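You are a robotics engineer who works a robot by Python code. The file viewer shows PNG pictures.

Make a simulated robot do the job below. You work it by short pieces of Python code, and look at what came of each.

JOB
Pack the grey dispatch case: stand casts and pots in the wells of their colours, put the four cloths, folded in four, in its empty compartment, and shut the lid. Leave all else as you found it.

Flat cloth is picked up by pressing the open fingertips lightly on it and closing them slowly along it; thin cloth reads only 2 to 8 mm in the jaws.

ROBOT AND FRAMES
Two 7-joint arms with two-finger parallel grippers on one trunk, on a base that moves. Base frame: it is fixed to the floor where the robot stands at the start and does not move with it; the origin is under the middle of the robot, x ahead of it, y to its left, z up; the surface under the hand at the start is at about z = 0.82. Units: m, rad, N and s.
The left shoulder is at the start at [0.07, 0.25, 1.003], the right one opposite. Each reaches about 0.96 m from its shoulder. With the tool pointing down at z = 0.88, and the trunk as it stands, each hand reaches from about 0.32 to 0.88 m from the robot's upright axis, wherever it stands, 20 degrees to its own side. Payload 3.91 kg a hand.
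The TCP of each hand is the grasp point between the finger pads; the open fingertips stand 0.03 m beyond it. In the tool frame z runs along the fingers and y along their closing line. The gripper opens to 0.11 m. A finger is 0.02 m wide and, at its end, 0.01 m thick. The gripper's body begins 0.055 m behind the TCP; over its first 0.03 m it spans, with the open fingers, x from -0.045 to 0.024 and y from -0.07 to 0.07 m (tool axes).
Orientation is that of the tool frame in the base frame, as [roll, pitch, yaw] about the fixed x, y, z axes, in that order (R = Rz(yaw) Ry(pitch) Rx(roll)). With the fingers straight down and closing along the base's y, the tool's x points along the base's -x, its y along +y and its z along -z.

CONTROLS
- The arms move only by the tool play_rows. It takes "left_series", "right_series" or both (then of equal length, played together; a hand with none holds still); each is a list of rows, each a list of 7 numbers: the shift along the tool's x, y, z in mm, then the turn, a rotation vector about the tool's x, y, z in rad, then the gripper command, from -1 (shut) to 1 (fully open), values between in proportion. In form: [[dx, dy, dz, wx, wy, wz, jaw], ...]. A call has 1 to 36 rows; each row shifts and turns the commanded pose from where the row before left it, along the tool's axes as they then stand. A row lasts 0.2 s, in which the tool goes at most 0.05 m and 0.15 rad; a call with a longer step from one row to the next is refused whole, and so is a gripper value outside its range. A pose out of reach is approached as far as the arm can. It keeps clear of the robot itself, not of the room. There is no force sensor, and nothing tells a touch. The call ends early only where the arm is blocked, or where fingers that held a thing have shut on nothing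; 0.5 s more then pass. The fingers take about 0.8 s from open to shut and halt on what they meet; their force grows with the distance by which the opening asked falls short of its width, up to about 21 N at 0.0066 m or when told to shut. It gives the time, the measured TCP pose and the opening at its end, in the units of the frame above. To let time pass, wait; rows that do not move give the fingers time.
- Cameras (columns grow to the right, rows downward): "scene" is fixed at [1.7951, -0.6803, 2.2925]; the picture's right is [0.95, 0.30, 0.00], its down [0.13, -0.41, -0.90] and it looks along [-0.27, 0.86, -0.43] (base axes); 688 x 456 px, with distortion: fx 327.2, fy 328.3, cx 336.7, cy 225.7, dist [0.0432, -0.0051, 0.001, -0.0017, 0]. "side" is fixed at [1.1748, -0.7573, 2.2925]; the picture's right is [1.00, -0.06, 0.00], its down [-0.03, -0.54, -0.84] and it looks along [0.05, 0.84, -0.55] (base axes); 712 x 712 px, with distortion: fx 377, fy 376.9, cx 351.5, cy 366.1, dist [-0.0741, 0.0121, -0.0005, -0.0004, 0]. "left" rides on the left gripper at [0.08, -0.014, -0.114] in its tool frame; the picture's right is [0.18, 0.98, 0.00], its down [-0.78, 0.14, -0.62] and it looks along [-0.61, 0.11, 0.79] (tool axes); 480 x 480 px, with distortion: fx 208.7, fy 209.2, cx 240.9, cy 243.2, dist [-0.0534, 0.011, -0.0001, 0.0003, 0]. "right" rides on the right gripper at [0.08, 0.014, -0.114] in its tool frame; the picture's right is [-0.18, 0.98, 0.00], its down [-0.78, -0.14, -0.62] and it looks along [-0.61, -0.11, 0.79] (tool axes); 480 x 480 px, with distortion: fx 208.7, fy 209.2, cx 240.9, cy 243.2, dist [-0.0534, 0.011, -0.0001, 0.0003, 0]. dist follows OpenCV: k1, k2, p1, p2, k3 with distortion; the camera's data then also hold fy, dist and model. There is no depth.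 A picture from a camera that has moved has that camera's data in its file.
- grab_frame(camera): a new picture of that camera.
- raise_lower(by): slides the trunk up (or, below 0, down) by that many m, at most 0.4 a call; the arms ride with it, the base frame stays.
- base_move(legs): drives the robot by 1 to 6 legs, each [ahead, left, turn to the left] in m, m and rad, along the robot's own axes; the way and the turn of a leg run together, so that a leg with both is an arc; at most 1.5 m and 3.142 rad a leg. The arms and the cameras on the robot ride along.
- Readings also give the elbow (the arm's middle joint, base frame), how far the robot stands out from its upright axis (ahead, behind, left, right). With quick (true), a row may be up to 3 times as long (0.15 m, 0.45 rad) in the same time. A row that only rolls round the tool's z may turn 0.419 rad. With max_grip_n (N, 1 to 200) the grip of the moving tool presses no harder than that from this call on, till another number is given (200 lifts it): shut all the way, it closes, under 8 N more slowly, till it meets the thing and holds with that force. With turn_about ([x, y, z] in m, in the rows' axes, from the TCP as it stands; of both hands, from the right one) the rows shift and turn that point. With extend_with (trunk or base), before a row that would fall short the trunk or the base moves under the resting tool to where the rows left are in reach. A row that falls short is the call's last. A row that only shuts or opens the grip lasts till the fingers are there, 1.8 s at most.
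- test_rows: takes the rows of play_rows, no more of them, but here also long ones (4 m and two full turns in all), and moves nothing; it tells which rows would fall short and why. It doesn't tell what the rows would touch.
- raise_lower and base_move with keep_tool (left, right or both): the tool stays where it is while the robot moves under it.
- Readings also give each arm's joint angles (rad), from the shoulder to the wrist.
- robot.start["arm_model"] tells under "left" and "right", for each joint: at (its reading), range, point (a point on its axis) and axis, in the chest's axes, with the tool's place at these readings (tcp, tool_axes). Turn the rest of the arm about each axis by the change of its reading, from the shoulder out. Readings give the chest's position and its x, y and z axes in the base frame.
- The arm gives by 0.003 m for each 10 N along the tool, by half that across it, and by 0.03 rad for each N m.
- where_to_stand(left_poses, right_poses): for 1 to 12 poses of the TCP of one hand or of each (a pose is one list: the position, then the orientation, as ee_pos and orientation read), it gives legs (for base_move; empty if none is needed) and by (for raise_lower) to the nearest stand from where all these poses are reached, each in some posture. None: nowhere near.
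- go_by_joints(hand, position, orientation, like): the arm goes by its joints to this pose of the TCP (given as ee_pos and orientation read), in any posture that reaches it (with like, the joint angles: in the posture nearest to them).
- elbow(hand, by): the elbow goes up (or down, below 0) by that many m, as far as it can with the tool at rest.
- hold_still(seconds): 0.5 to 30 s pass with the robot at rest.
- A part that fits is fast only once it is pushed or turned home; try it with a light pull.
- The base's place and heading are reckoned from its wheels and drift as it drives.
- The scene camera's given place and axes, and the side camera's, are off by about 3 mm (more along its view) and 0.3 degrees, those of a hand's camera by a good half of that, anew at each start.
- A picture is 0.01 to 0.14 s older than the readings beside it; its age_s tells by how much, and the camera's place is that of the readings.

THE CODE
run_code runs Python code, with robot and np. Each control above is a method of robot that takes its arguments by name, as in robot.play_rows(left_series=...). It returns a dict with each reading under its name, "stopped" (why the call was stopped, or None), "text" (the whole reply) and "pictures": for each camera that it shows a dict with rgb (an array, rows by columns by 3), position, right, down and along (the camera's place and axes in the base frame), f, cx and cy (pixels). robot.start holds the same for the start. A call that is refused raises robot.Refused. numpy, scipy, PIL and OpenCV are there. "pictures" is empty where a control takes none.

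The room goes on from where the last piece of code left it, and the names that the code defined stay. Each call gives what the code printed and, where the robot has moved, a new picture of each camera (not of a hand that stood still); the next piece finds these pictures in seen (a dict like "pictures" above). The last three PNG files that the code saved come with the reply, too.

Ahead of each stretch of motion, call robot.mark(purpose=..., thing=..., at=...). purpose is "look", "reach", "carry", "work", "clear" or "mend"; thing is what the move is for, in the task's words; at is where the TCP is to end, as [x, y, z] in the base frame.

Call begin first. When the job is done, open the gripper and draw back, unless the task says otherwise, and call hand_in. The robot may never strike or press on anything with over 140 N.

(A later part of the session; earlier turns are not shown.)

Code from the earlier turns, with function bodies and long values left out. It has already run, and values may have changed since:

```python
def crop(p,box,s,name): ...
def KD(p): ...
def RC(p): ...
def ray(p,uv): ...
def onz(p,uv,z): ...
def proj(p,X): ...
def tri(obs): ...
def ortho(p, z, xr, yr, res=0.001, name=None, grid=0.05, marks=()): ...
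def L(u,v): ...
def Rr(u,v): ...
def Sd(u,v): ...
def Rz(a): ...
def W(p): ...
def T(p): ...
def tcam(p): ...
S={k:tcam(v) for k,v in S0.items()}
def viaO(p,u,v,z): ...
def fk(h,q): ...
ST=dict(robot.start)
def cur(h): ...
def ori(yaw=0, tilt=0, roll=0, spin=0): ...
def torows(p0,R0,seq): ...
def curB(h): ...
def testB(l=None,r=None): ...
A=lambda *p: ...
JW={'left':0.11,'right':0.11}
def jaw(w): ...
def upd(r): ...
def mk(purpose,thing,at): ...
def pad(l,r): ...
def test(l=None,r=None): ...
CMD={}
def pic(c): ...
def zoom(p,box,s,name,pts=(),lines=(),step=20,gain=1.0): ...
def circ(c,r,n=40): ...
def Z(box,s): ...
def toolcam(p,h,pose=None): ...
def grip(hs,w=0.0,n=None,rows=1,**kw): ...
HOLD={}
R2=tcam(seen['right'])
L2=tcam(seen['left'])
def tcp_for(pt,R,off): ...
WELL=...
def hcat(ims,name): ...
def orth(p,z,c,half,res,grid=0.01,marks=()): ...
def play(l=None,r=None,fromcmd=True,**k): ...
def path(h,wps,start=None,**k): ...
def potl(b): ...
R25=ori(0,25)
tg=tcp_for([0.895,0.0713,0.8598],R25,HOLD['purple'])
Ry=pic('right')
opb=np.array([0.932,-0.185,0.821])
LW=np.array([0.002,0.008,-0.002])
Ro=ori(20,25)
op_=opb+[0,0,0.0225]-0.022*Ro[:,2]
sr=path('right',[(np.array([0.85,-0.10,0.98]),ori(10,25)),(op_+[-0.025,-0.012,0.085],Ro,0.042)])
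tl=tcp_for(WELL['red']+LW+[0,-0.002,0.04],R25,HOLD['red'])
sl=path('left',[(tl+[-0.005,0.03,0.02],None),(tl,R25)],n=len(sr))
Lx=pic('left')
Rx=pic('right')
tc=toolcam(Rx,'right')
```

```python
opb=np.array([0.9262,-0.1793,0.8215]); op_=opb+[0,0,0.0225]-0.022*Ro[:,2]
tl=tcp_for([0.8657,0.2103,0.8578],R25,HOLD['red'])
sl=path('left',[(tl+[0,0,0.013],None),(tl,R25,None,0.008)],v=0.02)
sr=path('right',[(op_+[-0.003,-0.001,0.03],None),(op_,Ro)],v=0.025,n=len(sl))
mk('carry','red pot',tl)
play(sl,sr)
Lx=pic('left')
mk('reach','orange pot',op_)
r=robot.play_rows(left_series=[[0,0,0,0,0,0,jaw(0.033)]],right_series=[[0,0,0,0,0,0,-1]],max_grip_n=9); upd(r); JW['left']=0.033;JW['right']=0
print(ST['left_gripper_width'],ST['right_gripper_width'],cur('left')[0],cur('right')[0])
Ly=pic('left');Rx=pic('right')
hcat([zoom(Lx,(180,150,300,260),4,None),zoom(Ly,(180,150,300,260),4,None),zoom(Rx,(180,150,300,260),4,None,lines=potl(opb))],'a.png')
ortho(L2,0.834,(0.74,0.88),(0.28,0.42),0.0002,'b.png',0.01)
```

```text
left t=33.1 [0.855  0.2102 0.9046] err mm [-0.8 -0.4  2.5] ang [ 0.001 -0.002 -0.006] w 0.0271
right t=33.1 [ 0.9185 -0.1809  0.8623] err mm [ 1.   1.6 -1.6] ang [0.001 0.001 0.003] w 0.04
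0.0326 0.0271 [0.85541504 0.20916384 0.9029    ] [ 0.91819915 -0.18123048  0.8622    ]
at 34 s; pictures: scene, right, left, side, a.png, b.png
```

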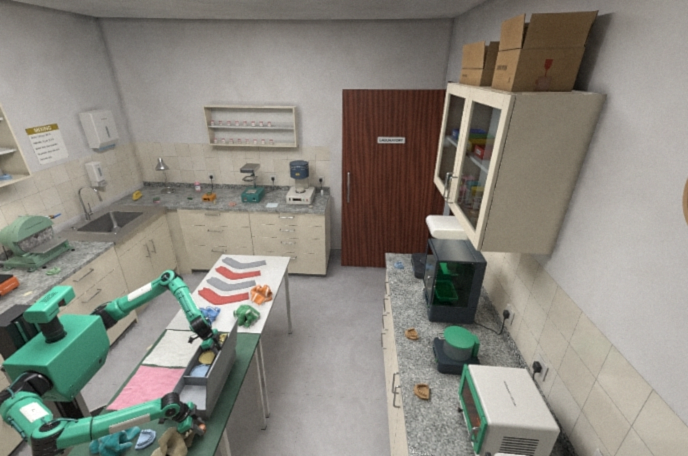

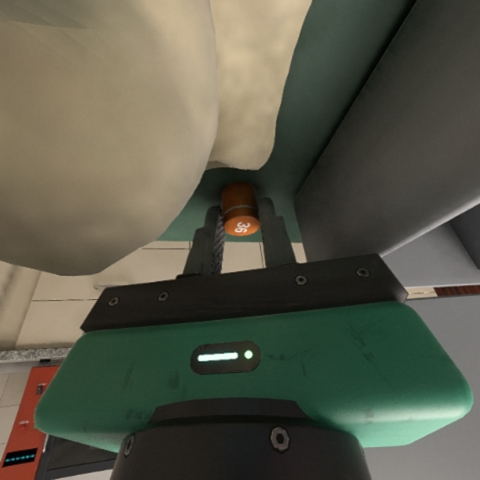

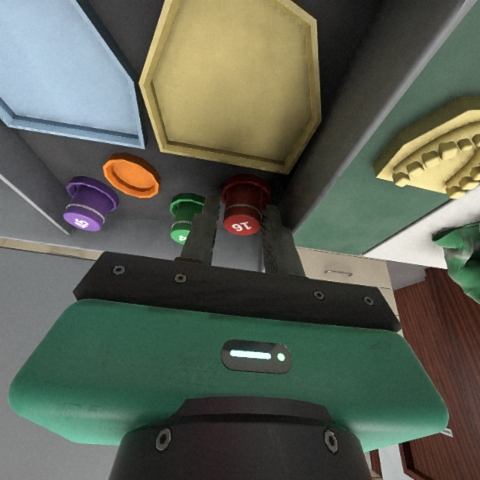

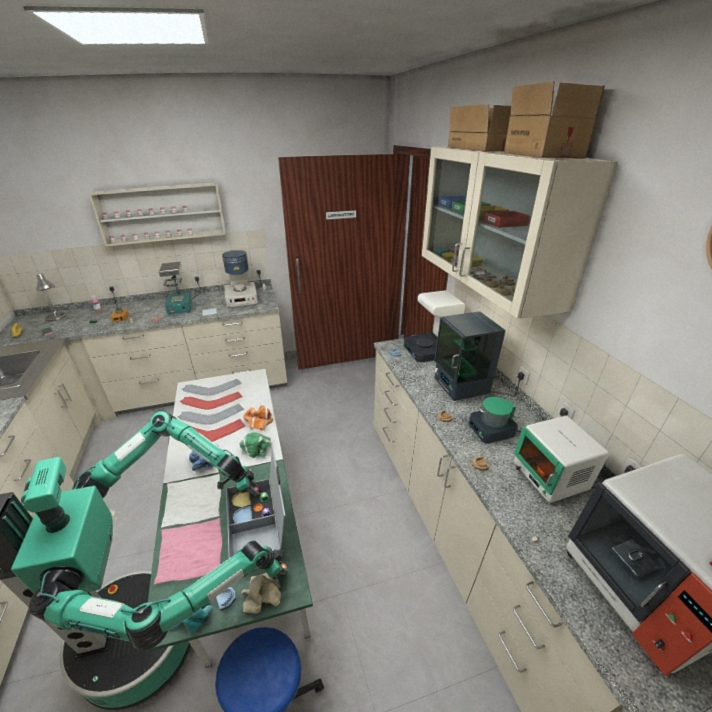

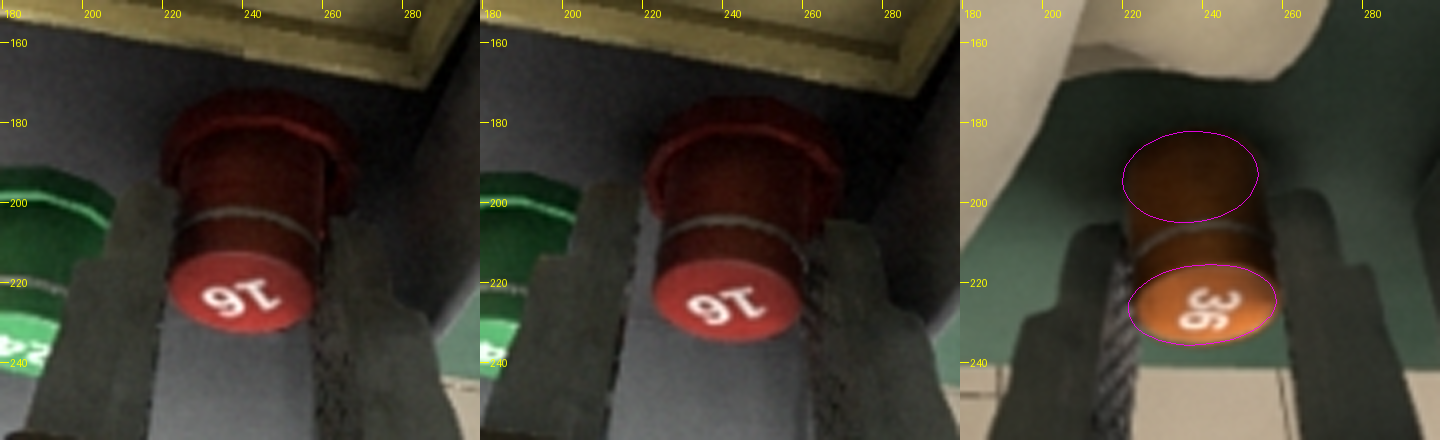

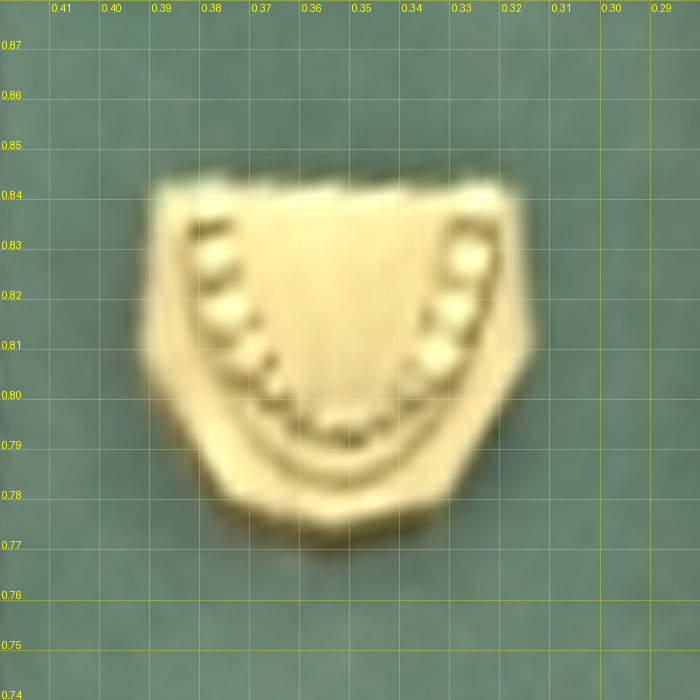

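```python
P0,R0=cur('right'); o_=R0.T@(opb-P0); print(o_); o_[1]=-0.0004; HOLD['orange']=o_
Pl=CMD['left'][0]
Rw=ori(5,25)
tg=tcp_for(WELL['orange']+[-0.0005,0,0.04],Rw,HOLD['orange'])
yc=np.array([0.8087,0.353])
sl=path('left',[(Pl+[-0.002,0,0.03],None),(Pl+[-0.015,0.015,0.07],None,0.04),(np.array([0.815,0.33,0.975]),ori(35,12),0.075),(np.array([yc[0],yc[1],0.935]),ori(90,0),0.09)],v=0.035,w=0.13)
sr=path('right',[(op_+[-0.008,-0.003,0.05],None),(op_+[-0.045,0.02,0.115],None),(tg+[-0.005,-0.05,0.025],None),(tg,Rw)],n=len(sl))
print(len(sl),len(sr))
mk('carry','orange pot',tg)
play(sl,sr)
Lx=pic('left');Rx=pic('right')
ortho(Rx,0.865,(0.78,0.96),(0.0,0.24),0.00025,'a.png',0.01)
ortho(Lx,0.834,(0.74,0.88),(0.28,0.42),0.0002,'b.png',0.01)
```

```text
[ 0.00965418 -0.00115249  0.04036953]
19 19
left t=39.2 [0.8079 0.3524 0.9362] err mm [-0.8 -0.6  1.2] ang [ 0.002 -0.002 -0.001] w 0.0881
right t=39.2 [0.8557 0.1148 0.9456] err mm [ 0.8  0.8 -0.1] ang [0.003 0.002 0.006] w 0.0269
at 39 s; pictures: scene, right, left, side, a.png, b.png
```

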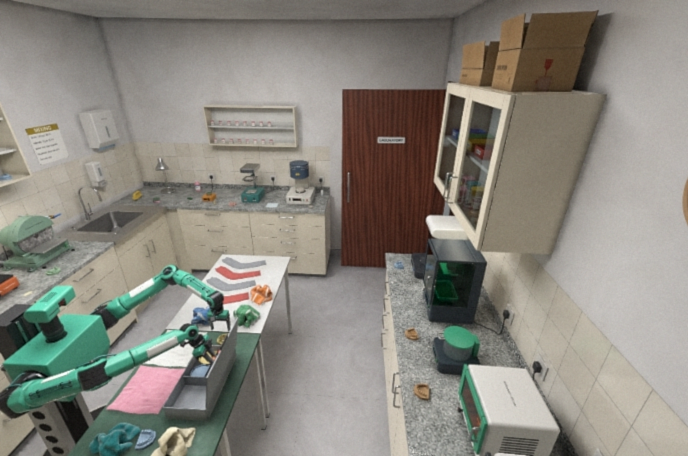

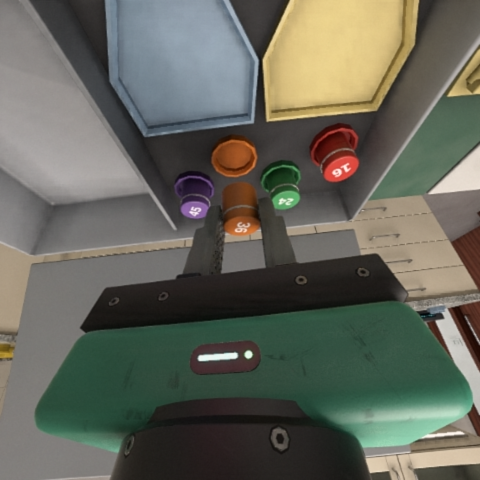

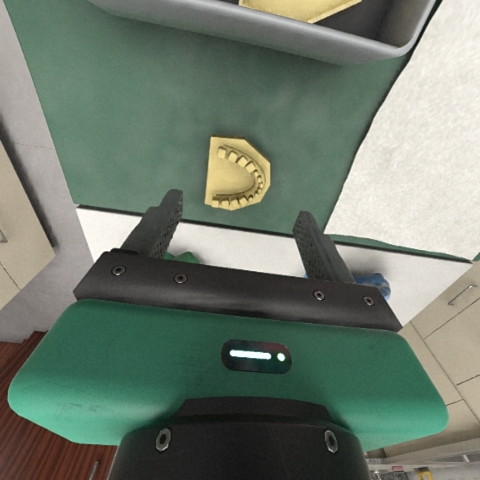

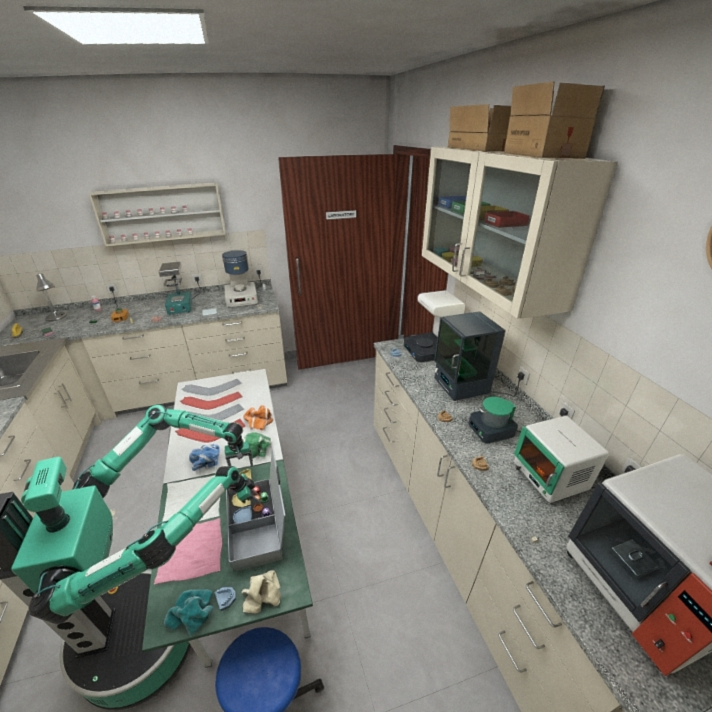

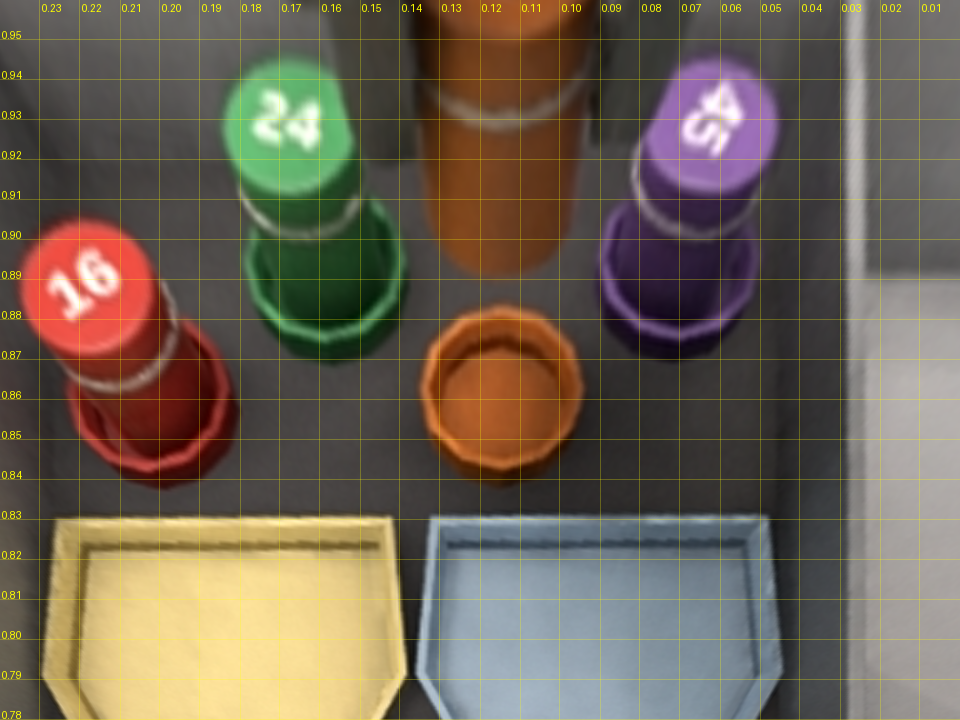

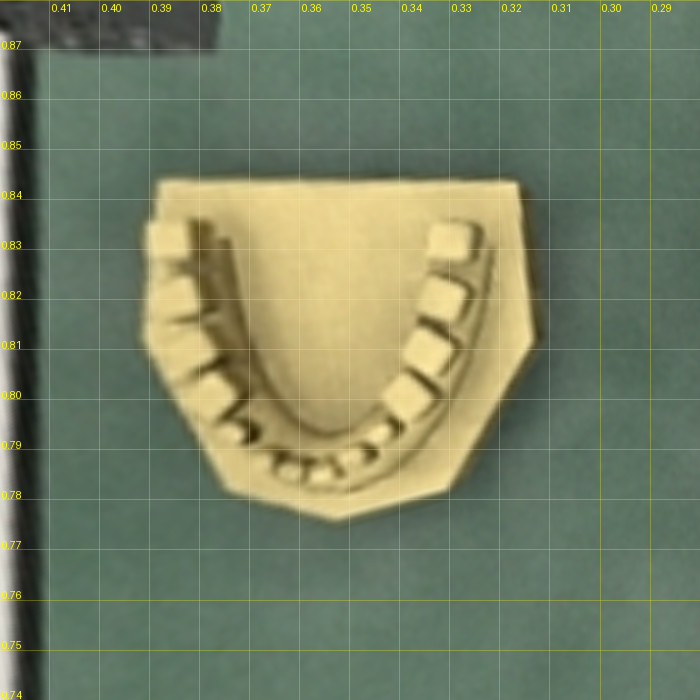

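```python
tg=tcp_for([0.8628,0.1143,0.8602],Rw,HOLD['orange'])
yg=np.array([0.8103,0.3528,0.8555])
sl=path('left',[(yg+[0,0,0.02],None,0.085),(yg,ori(90,0),None,0.015)],v=0.03)
sr=path('right',[(tg+[0,0,0.013],None),(tg,Rw,None,0.008)],v=0.02,n=len(sl))
mk('carry','orange pot',tg)
play(sl,sr)
mk('reach','yellow cast',yg)
r=robot.play_rows(right_series=[[0,0,0,0,0,0,jaw(0.036)]],left_series=[[0,0,0,0,0,0,-1]],max_grip_n=14); upd(r); JW['right']=0.036;JW['left']=0
print(ST['left_gripper_width'],ST['right_gripper_width'],cur('left')[0],cur('right')[0])
Lx=pic('left');Rx=pic('right')
def castpoly(c,ang,z):
    # c: middle of the flat back; ang: direction of the nose (deg)
    q=np.array([[0,-.036],[.032,-.039],[.0615,-.022],[.0675,0],[.0615,.022],[.032,.039],[0,.036],[0,-.036]])
    return np.c_[q,np.zeros(len(q))]@Rz(np.radians(ang)).T+[c[0],c[1],z]
hcat([zoom(Lx,(150,140,340,270),4,None,lines=[castpoly((0.8435,0.3523),180,0.834),castpoly((0.8435,0.3523),180,0.82)]),zoom(Rx,(180,140,300,270),4,None)],'a.png')
ortho(R2,0.836,(0.62,0.80),(-0.32,-0.14),0.0003,'b.png',0.01)
ortho(S['right'],0.836,(0.62,0.80),(-0.32,-0.14),0.0003,'c.png',0.01)
```

```text
left t=40.7 [0.8092 0.3518 0.8566] err mm [-1.1 -1.   1.1] ang [ 0.002 -0.    -0.001] w 0.0851
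right t=40.7 [0.8538 0.1144 0.9028] err mm [-0.6  0.4  1.9] ang [ 0.003 -0.001  0.007] w 0.0269
0.0675 0.036 [0.80935518 0.3517652  0.8563    ] [0.8547916 0.1144537 0.9004   ]
at 42 s; pictures: scene, right, left, side, a.png, b.png, c.png
```

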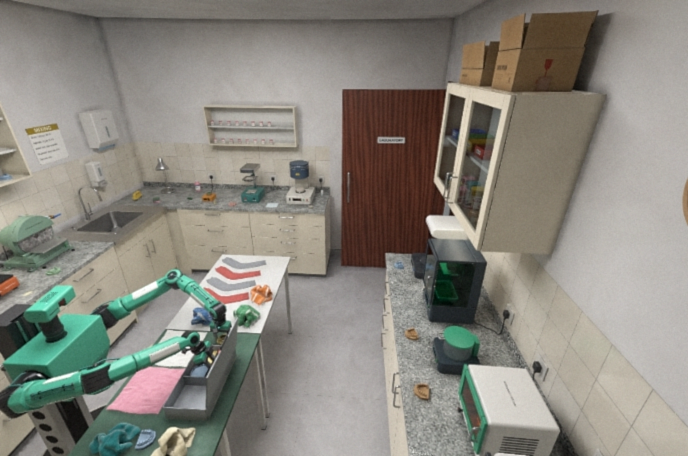

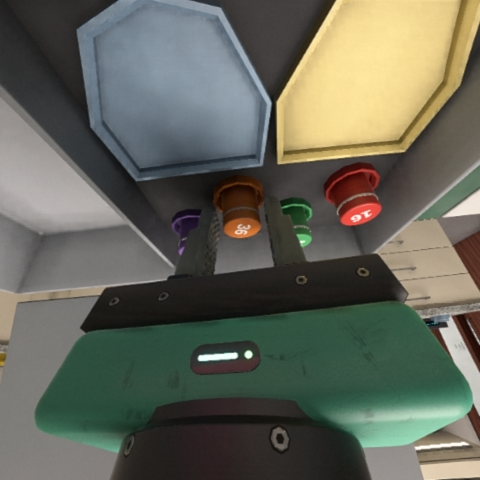

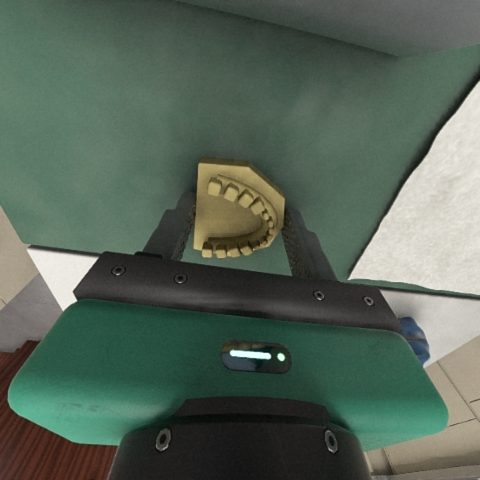

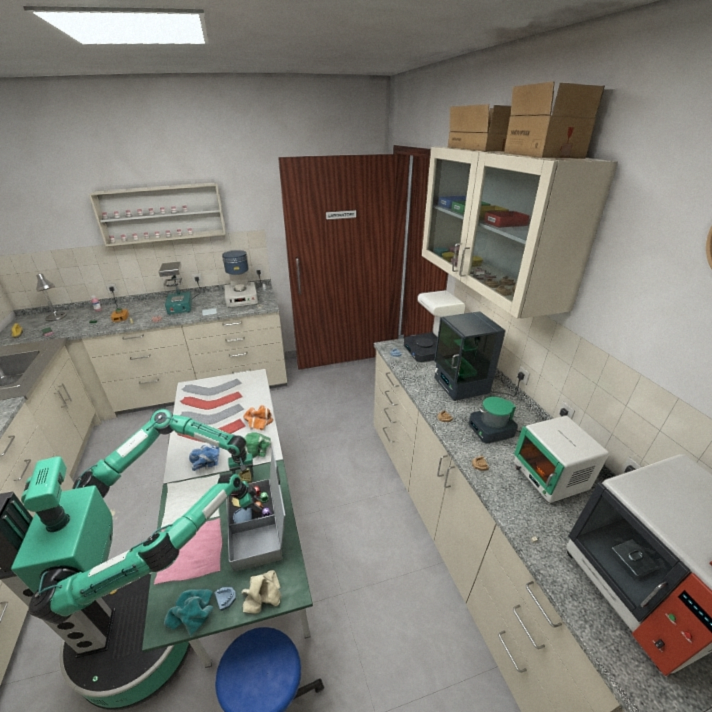

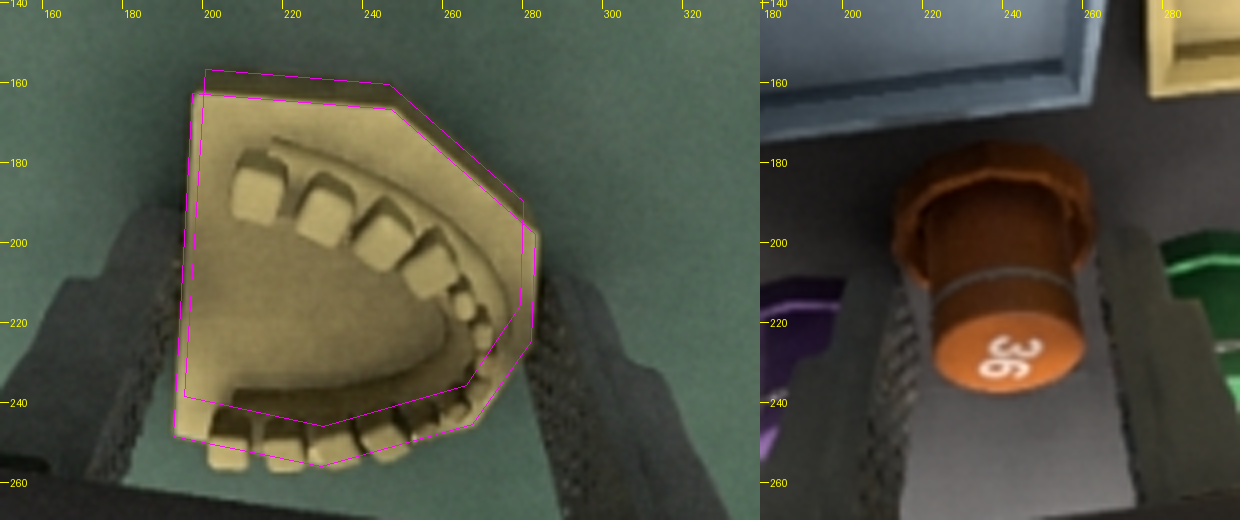

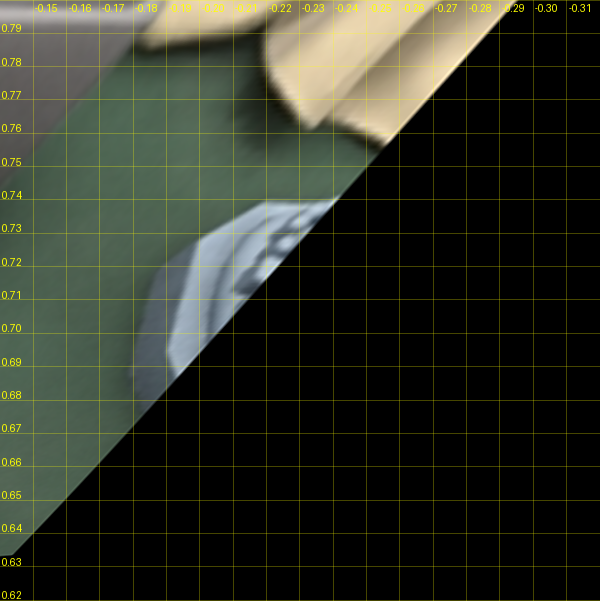

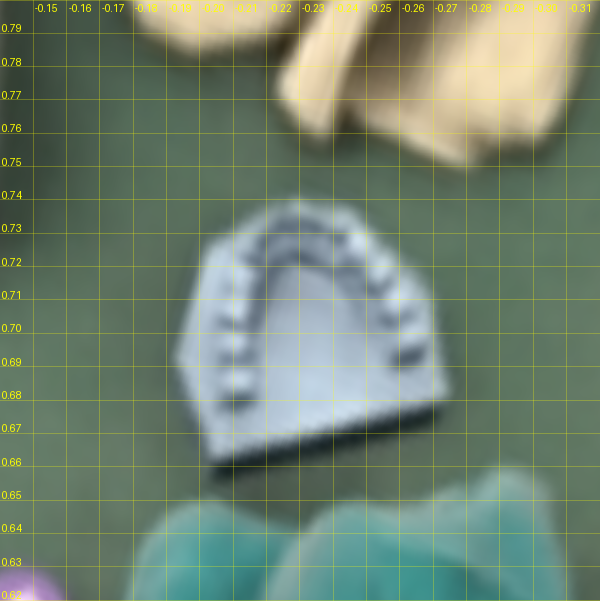

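```python
P0,R0=cur('left'); HOLD['yellow']=R0.T@(np.array([0.8433,0.3523,0.8198])-P0); print(HOLD['yellow'])
Pr=CMD['right'][0]
Rb=ori(-75,0)
sr=path('right',[(Pr+[-0.004,0,0.03],None),(Pr+[-0.03,-0.03,0.075],None,0.045),(np.array([0.76,-0.10,0.985]),ori(-35,12),0.07),(np.array([0.704,-0.231,0.94]),Rb,0.082)],v=0.04,w=0.13)
R90=ori(90,0)
tl=tcp_for([0.827,0.1917,0.905],R90,HOLD['yellow'])
sl=path('left',[(yg+[0,0,0.04],None),(yg+[-0.004,-0.02,0.098],None),(tl+[0,0.03,0.012],None),(tl,R90)],durs=[4,5,5,3],n=len(sr))
for i in range(0,len(sr),2): print(sl[i][0].round(3),sr[i][0].round(3))
mk('carry','yellow cast',tl)
play(sl,sr)
Lx=pic('left');Rx=pic('right')
ortho(Lx,0.863,(0.72,0.90),(0.02,0.26),0.00025,'a.png',0.01)
ortho(Rx,0.836,(0.63,0.78),(-0.31,-0.16),0.0002,'b.png',0.01)
```

```text
[-0.00064865 -0.03407506  0.03637659]
[0.81  0.353 0.861] [0.853 0.114 0.915]
[0.81  0.353 0.882] [0.833 0.096 0.967]
[0.81  0.352 0.904] [0.809 0.051 0.98 ]
[0.809 0.347 0.933] [ 0.789 -0.007  0.983]
[0.807 0.336 0.952] [ 0.772 -0.066  0.985]
[0.803 0.311 0.953] [ 0.755 -0.113  0.984]
[0.796 0.259 0.953] [ 0.736 -0.158  0.973]
[0.793 0.219 0.953] [ 0.719 -0.198  0.956]
[0.793 0.196 0.944] [ 0.707 -0.225  0.943]
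left t=46.7 [0.7919 0.1906 0.9426] err mm [-1.  -0.4  1.2] ang [-0.002  0.002 -0.001] w 0.0675
right t=46.7 [ 0.7056 -0.2308  0.9388] err mm [ 1.6  0.2 -1.2] ang [0.004 0.006 0.007] w 0.0826
at 47 s; pictures: scene, right, left, side, a.png, b.png
```

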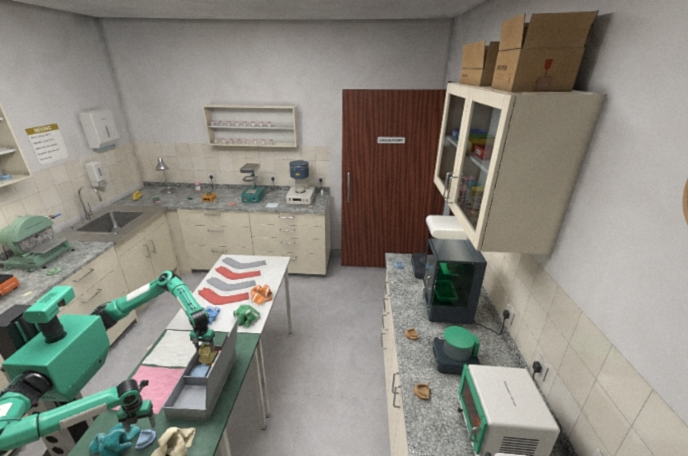

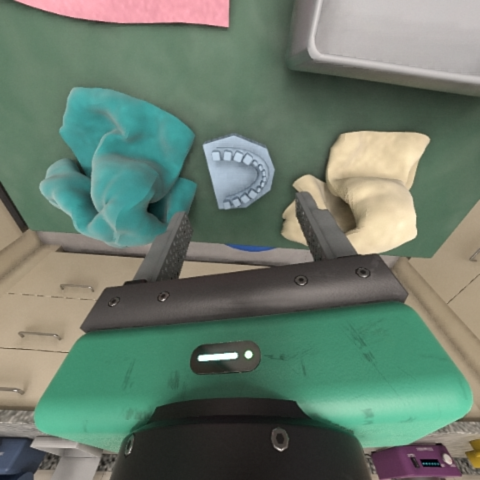

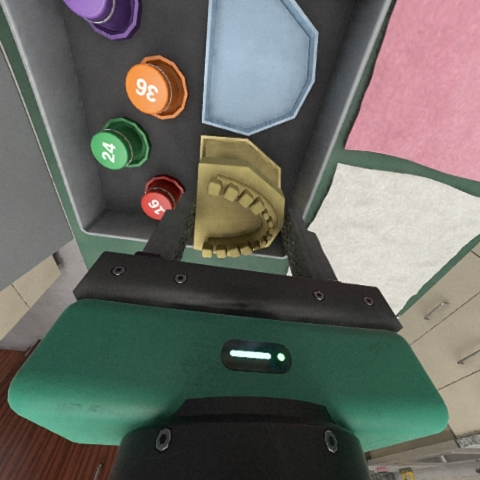

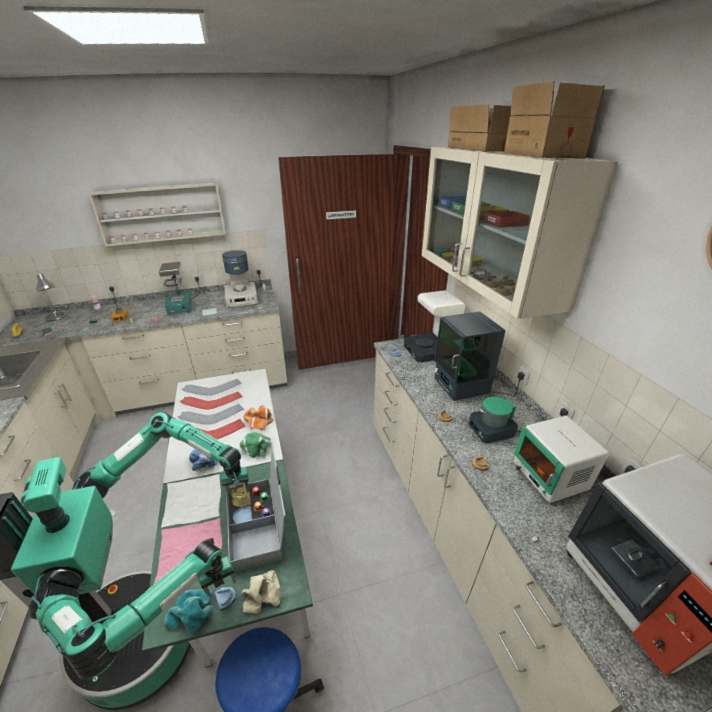

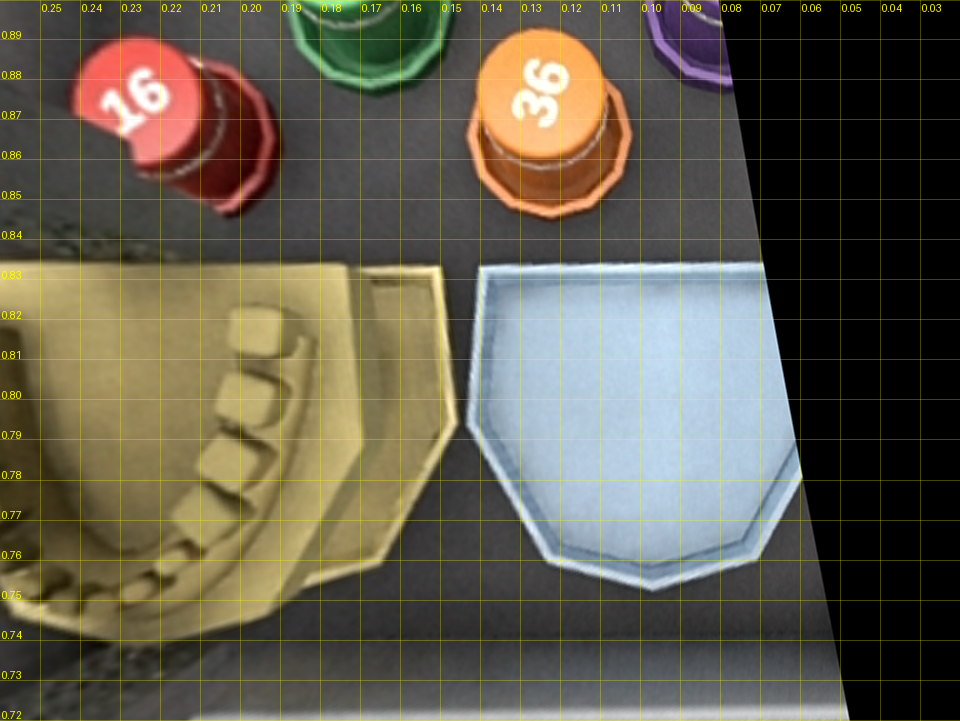

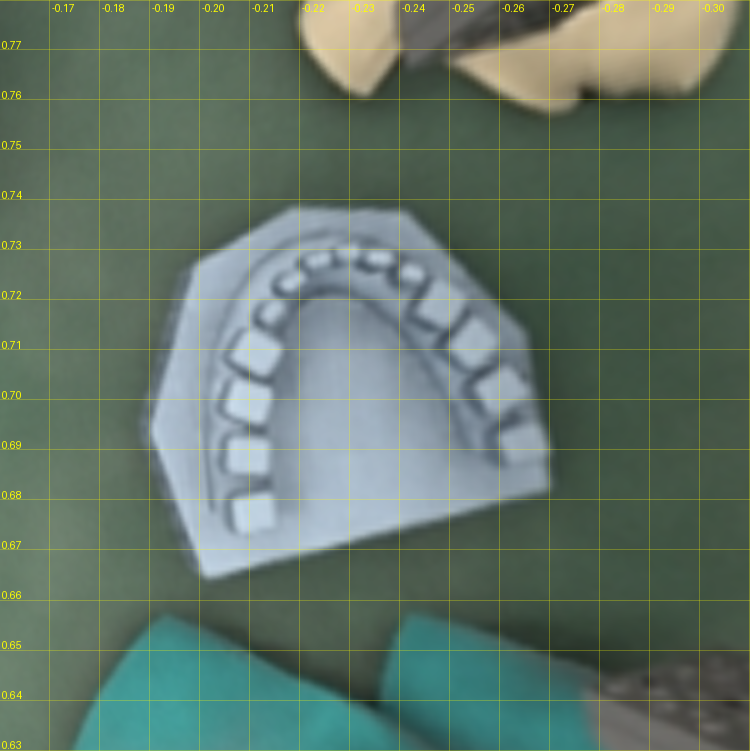

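```python
tl=np.array([0.7938,0.1914,0.8933])
bg=np.array([0.7046,-0.2284,0.8575]); Rb=ori(-75.9,0)
sl=path('left',[(tl+[0,0,0.013],None),(tl,R90,None,0.008)],v=0.02)
sr=path('right',[(bg+[0,0,0.025],Rb,0.079),(bg,Rb,None,0.015)],v=0.03,n=len(sl))
mk('carry','yellow cast',tl)
play(sl,sr)
Ly=pic('left')
mk('reach','blue cast',bg)
r=robot.play_rows(left_series=[[0,0,0,0,0,0,jaw(0.074)]],right_series=[[0,0,0,0,0,0,-1]],max_grip_n=14); upd(r); JW['left']=0.074;JW['right']=0
print(ST['left_gripper_width'],ST['right_gripper_width'],cur('left')[0],cur('right')[0])
Lx=pic('left');Rx=pic('right')
hcat([zoom(Ly,(170,140,320,270),4,None),zoom(Lx,(170,140,320,270),4,None)],'a.png')
zoom(Rx,(150,140,340,270),5,'b.png',lines=[castpoly((0.6731,-0.2366),14.5,0.834),castpoly((0.6731,-0.2366),14.5,0.82)])
```

```text
left t=48.3 [0.7927 0.1902 0.8967] err mm [-1.1 -1.2  3.4] ang [-0.002  0.002 -0.001] w 0.0675
right t=48.3 [ 0.7058 -0.2286  0.856 ] err mm [ 1.2 -0.2 -1.5] ang [0.005 0.007 0.001] w 0.0796
0.0745 0.0675 [0.79280685 0.19063565 0.8957    ] [ 0.70578472 -0.22864559  0.8561    ]
at 49 s; pictures: scene, right, left, side, a.png, b.png
```

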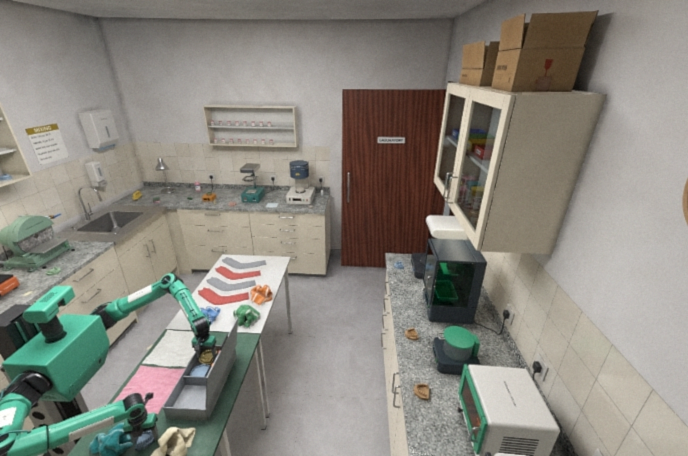

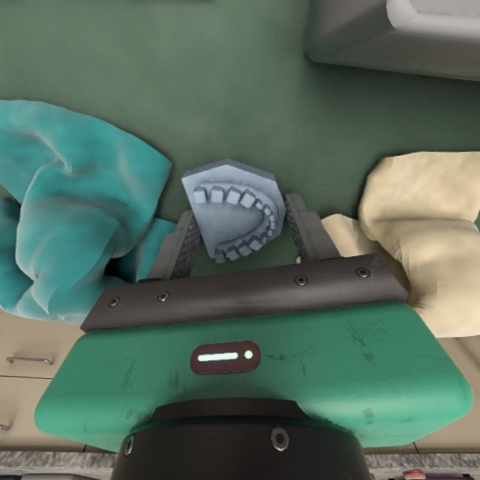

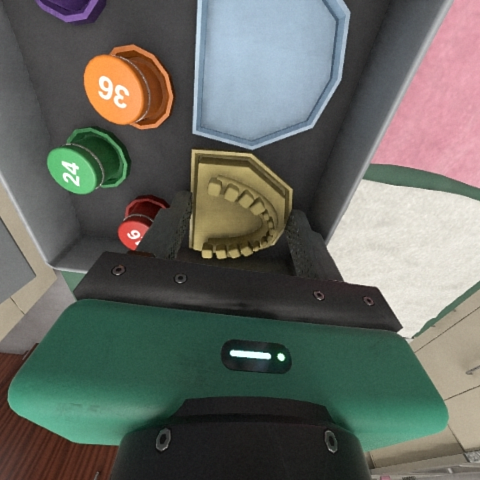

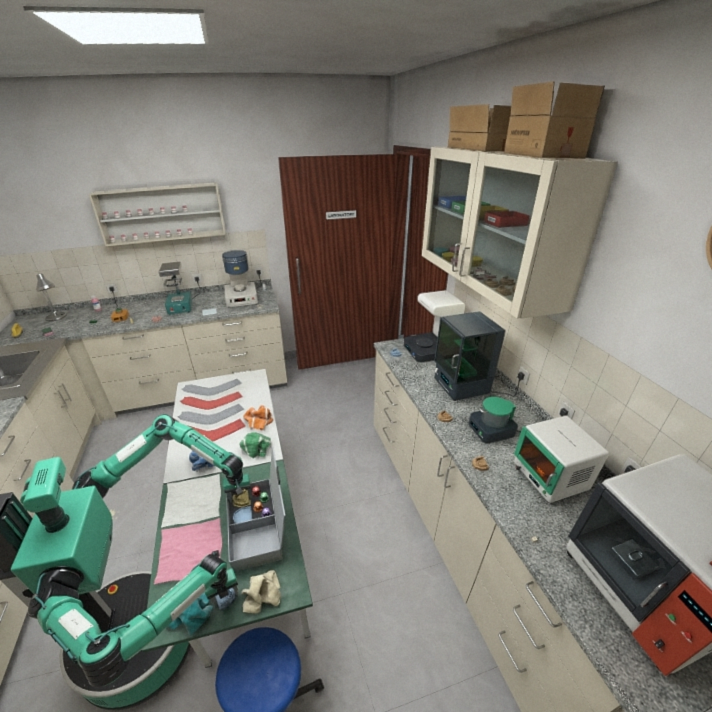

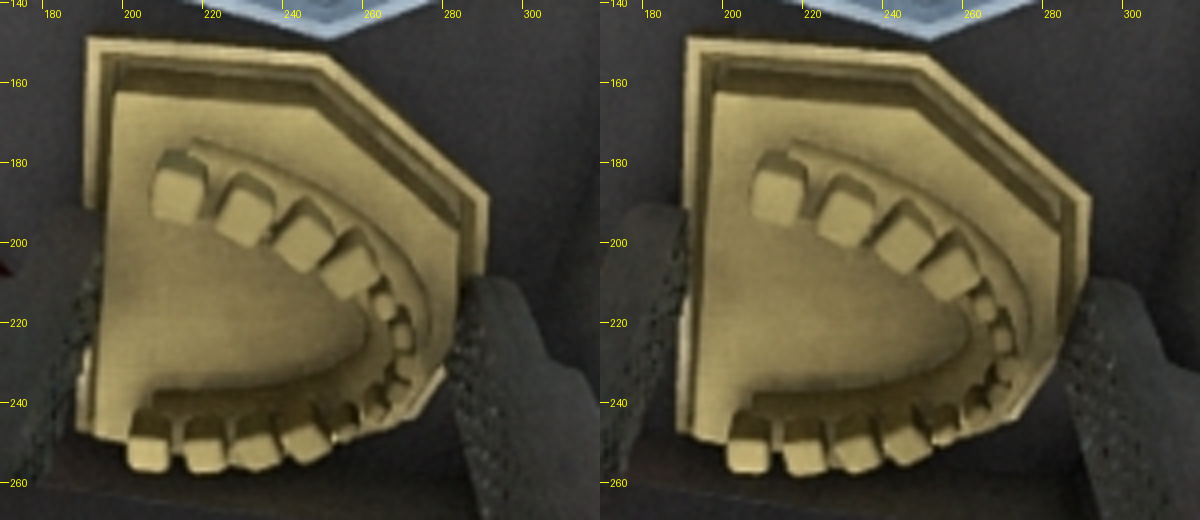

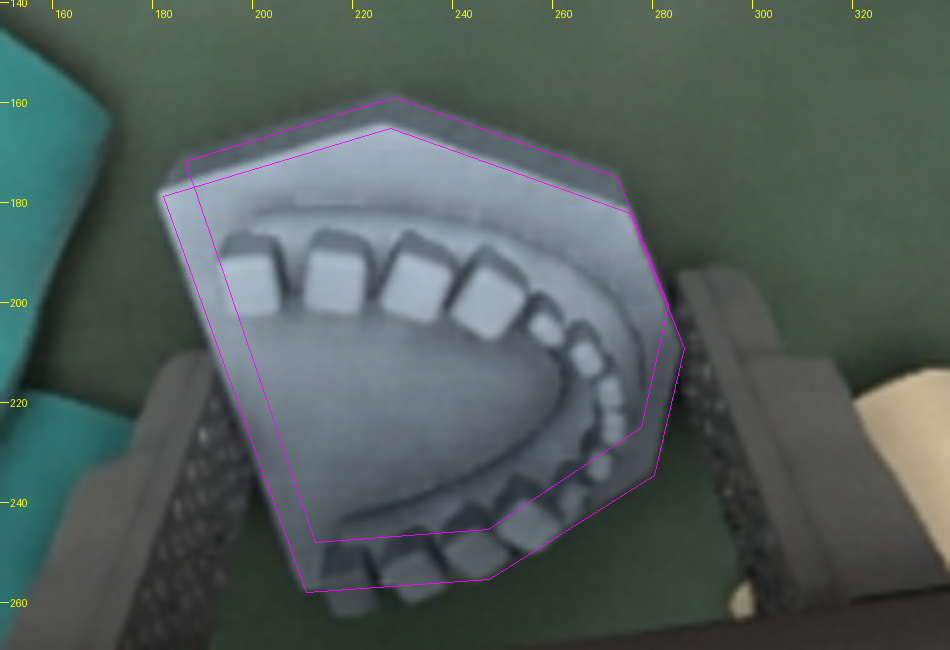

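```python
r=robot.grab_frame(camera='right'); upd(r); print(r['text'])
print(CMD['left'][0],CMD['right'][0],JW)
P0,R0=cur('right'); HOLD['blue']=R0.T@(np.array([0.6728,-0.2362,0.82])-P0); print(HOLD['blue'])
Rp=ori(-270.2,0)
tb=tcp_for([0.8243,0.0905,0.907],Rp,HOLD['blue']); print(tb)
Pr=CMD['right'][0]
sr=path('right',[(Pr+[0,0,0.05],None),(np.array([0.71,-0.19,0.965]),ori(-120,0)),(np.array([0.73,-0.08,0.97]),ori(-190,0)),(np.array([0.775,0.05,0.96]),ori(-250,0)),(tb,Rp)],v=0.04,w=0.135)
print(len(sr),test(None,sr+path('right',[(tb-[0,0,0.047],Rp)],start=sr[-1])))
```

```text
taken
[0.7938 0.1914 0.8933] [ 0.7046 -0.2284  0.8575] {'left': 0.074, 'right': 0}
[ 0.00042147 -0.03388798  0.03605133]
[0.7904137  0.09103975 0.94305133]
34 right hand would fall short: row 35, 36 (row 35: the arm would meet the other arm; short by 0.012 m and 0.0 rad; the last pose is in reach with the trunk moved by -0.05 m; with extend_with the robot looks for a place from which the rows are in reach)
at 49 s; pictures: scene, side
```

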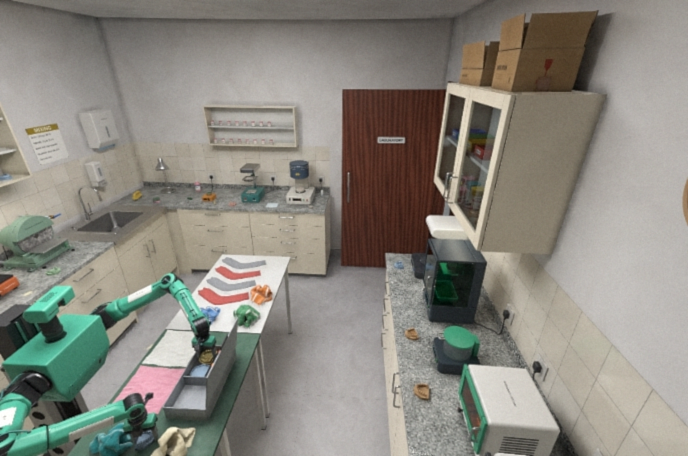

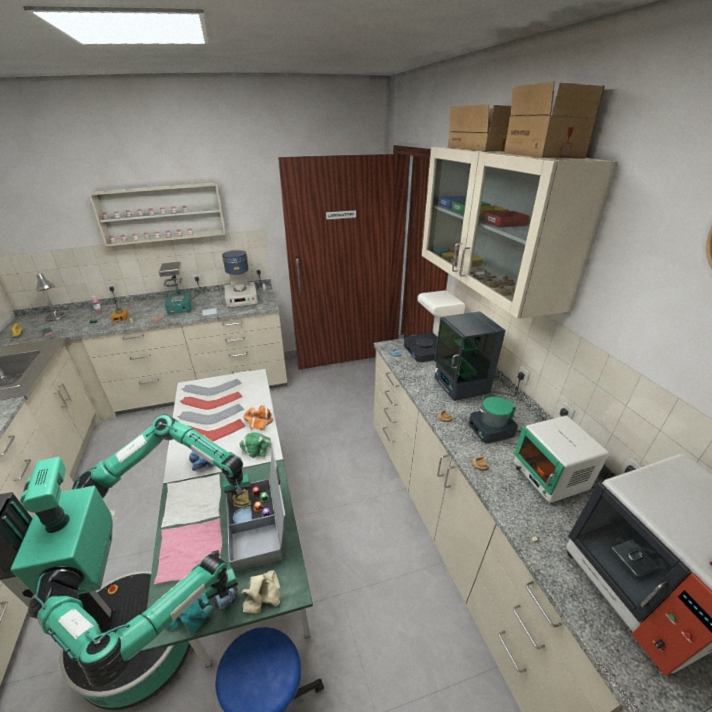

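```python
def sync(*hs):
    for h in hs: CMD[h]=cur(h)
sync('right')
CMD['left']=(CMD['left'][0]+[-0.001,-0.0008,0.0012],CMD['left'][1])
Pl=CMD['left'][0]; Pr=CMD['right'][0]
sr=path('right',[(Pr+[0,0,0.05],None),(np.array([0.71,-0.19,0.965]),ori(-120,0)),(np.array([0.73,-0.08,0.97]),ori(-190,0)),(np.array([0.775,0.05,0.96]),ori(-250,0)),(tb,Rp)],v=0.04,w=0.14)
sl=path('left',[(Pl+[0,0,0.035],None),(Pl+[-0.02,0.005,0.075],None),(np.array([0.62,0.22,0.985]),None,0.05),(np.array([0.48,0.19,0.97]),R90,0.04)],v=0.03)
print(len(sl),len(sr))
mk('carry','blue cast',tb)
play(sl,sr)
sync('left','right')
Lx=pic('left');Rx=pic('right')
ortho(Rx,0.865,(0.72,0.90),(-0.02,0.22),0.00025,'a.png',0.01)
ortho(Lx,0.823,(0.38,0.76),(-0.15,0.45),0.0005,'b.png',0.02)
```

```text
15 35
left t=57.5 [0.4798 0.1898 0.9698] err mm [-0.2 -0.2 -0.2] ang [-0.002 -0.002 -0.003] w 0.0392
right t=57.5 [0.7907 0.0919 0.942 ] err mm [ 0.3  0.9 -1.1] ang [-0.009  0.004  0.007] w 0.0675
at 57 s; pictures: scene, right, left, side, a.png, b.png
```

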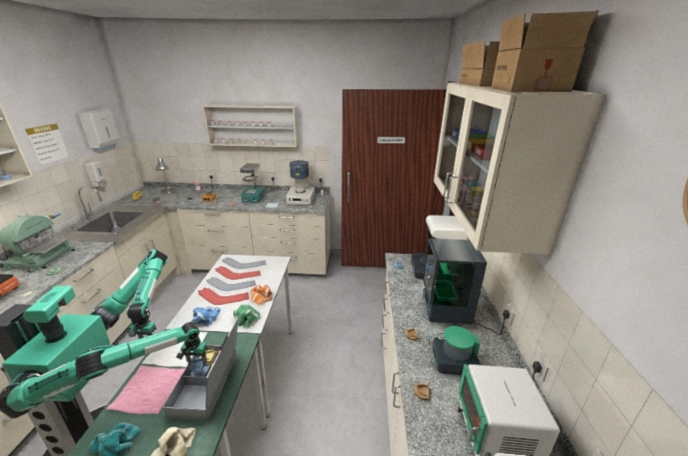

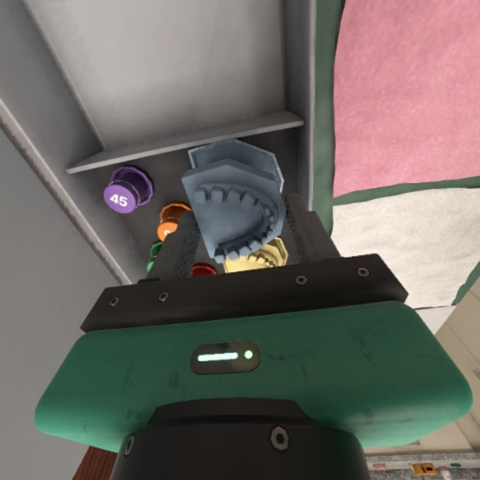

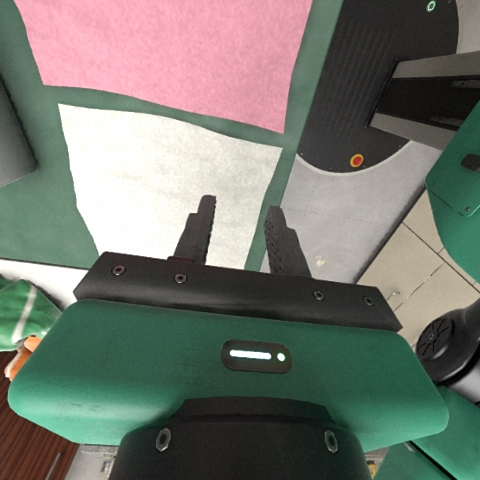

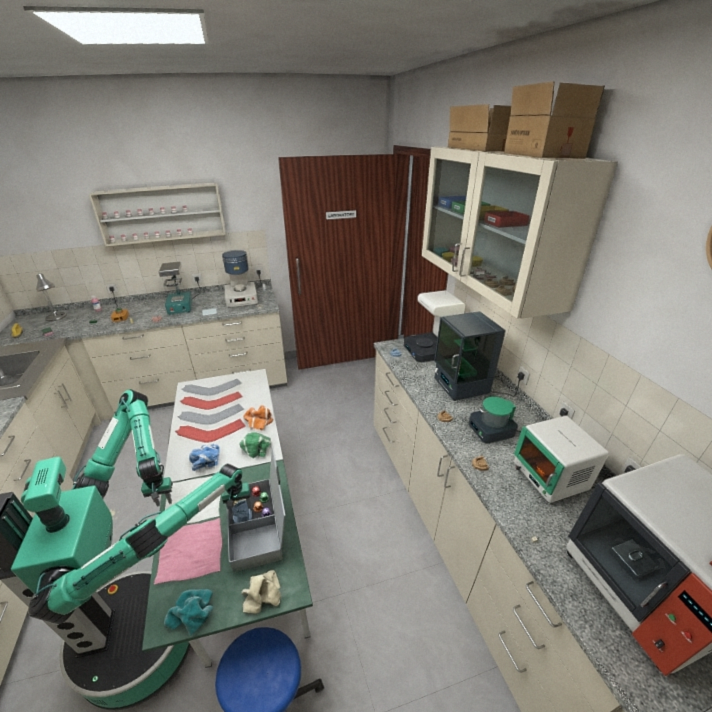

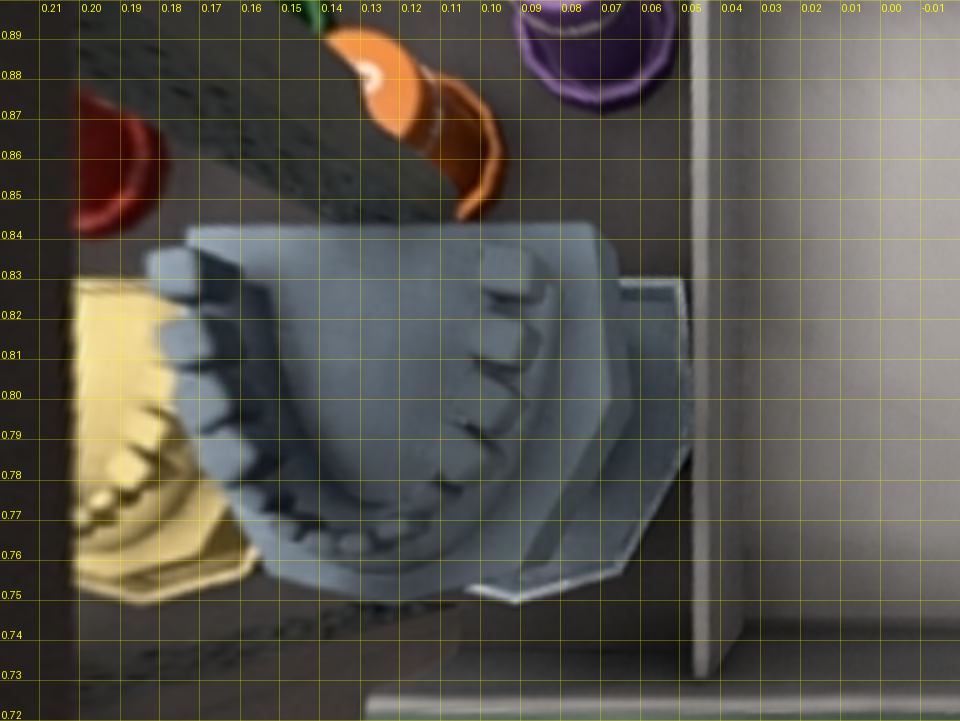

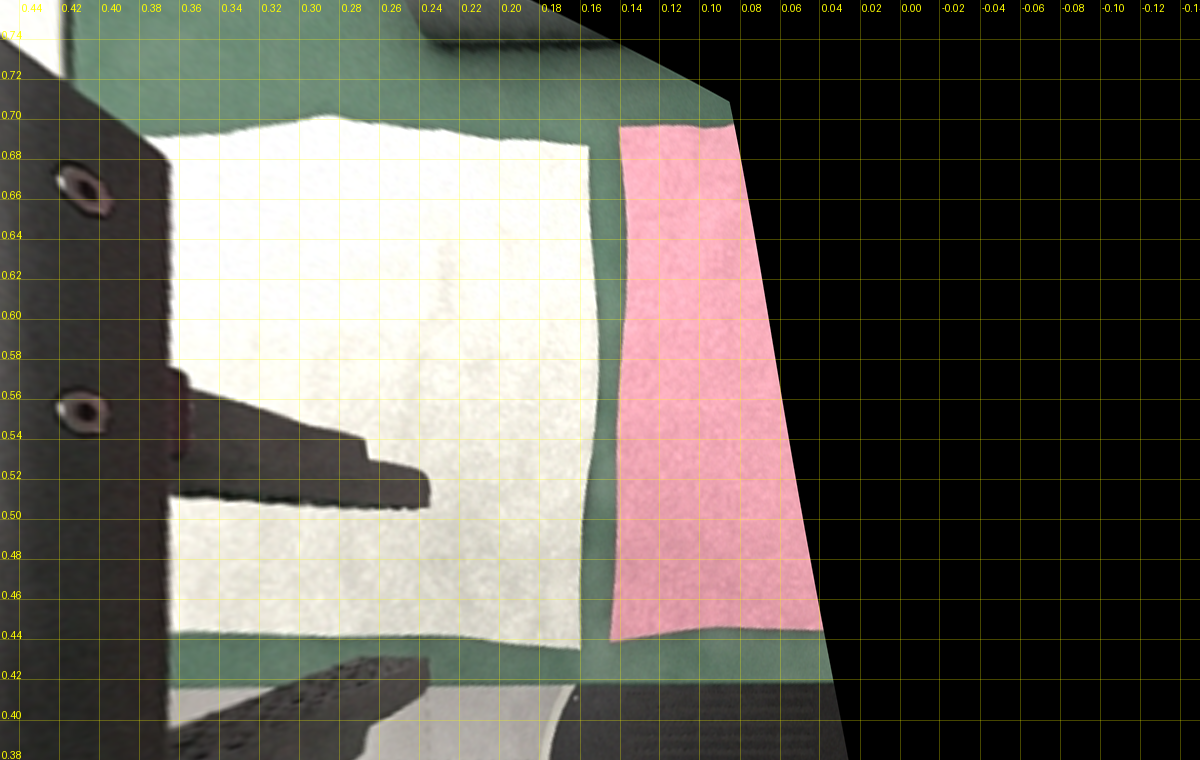

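```python
tb=np.array([0.790,0.0913,0.8955]); Rp=ori(-270.3,0)
mk('carry','blue cast',tb)
play(None,path('right',[(tb+[0,0,0.014],Rp),(tb,Rp,None,0.008)],v=0.02))
Ry=pic('right')
mk('clear','blue cast',tb+[0,0,0.07])
grip(['right'],0.074)
Rx=pic('right')
play(None,path('right',[(tb+[0,0,0.03],None),(tb+[-0.008,-0.003,0.07],None)],v=0.035))
Rz_=pic('right')
hcat([zoom(Ry,(160,135,320,275),4,None),zoom(Rx,(160,135,320,275),4,None)],'a.png')
zoom(Rz_,(60,100,360,290),4,'b.png',gain=1.4)
```

```text
right t=58.7 [0.789  0.0911 0.8963] err mm [-1.  -0.2  0.8] ang [ 0.007 -0.001 -0.008] w 0.0677
grip [('right', 0.0742, array([0.7894, 0.0909, 0.8958]))] None t 59.3
right t=60.5 [0.7811 0.088  0.9648] err mm [-0.9 -0.3 -0.7] ang [ 0.005  0.002 -0.008] w 0.0745
at 60 s; pictures: scene, right, side, a.png, b.png
```

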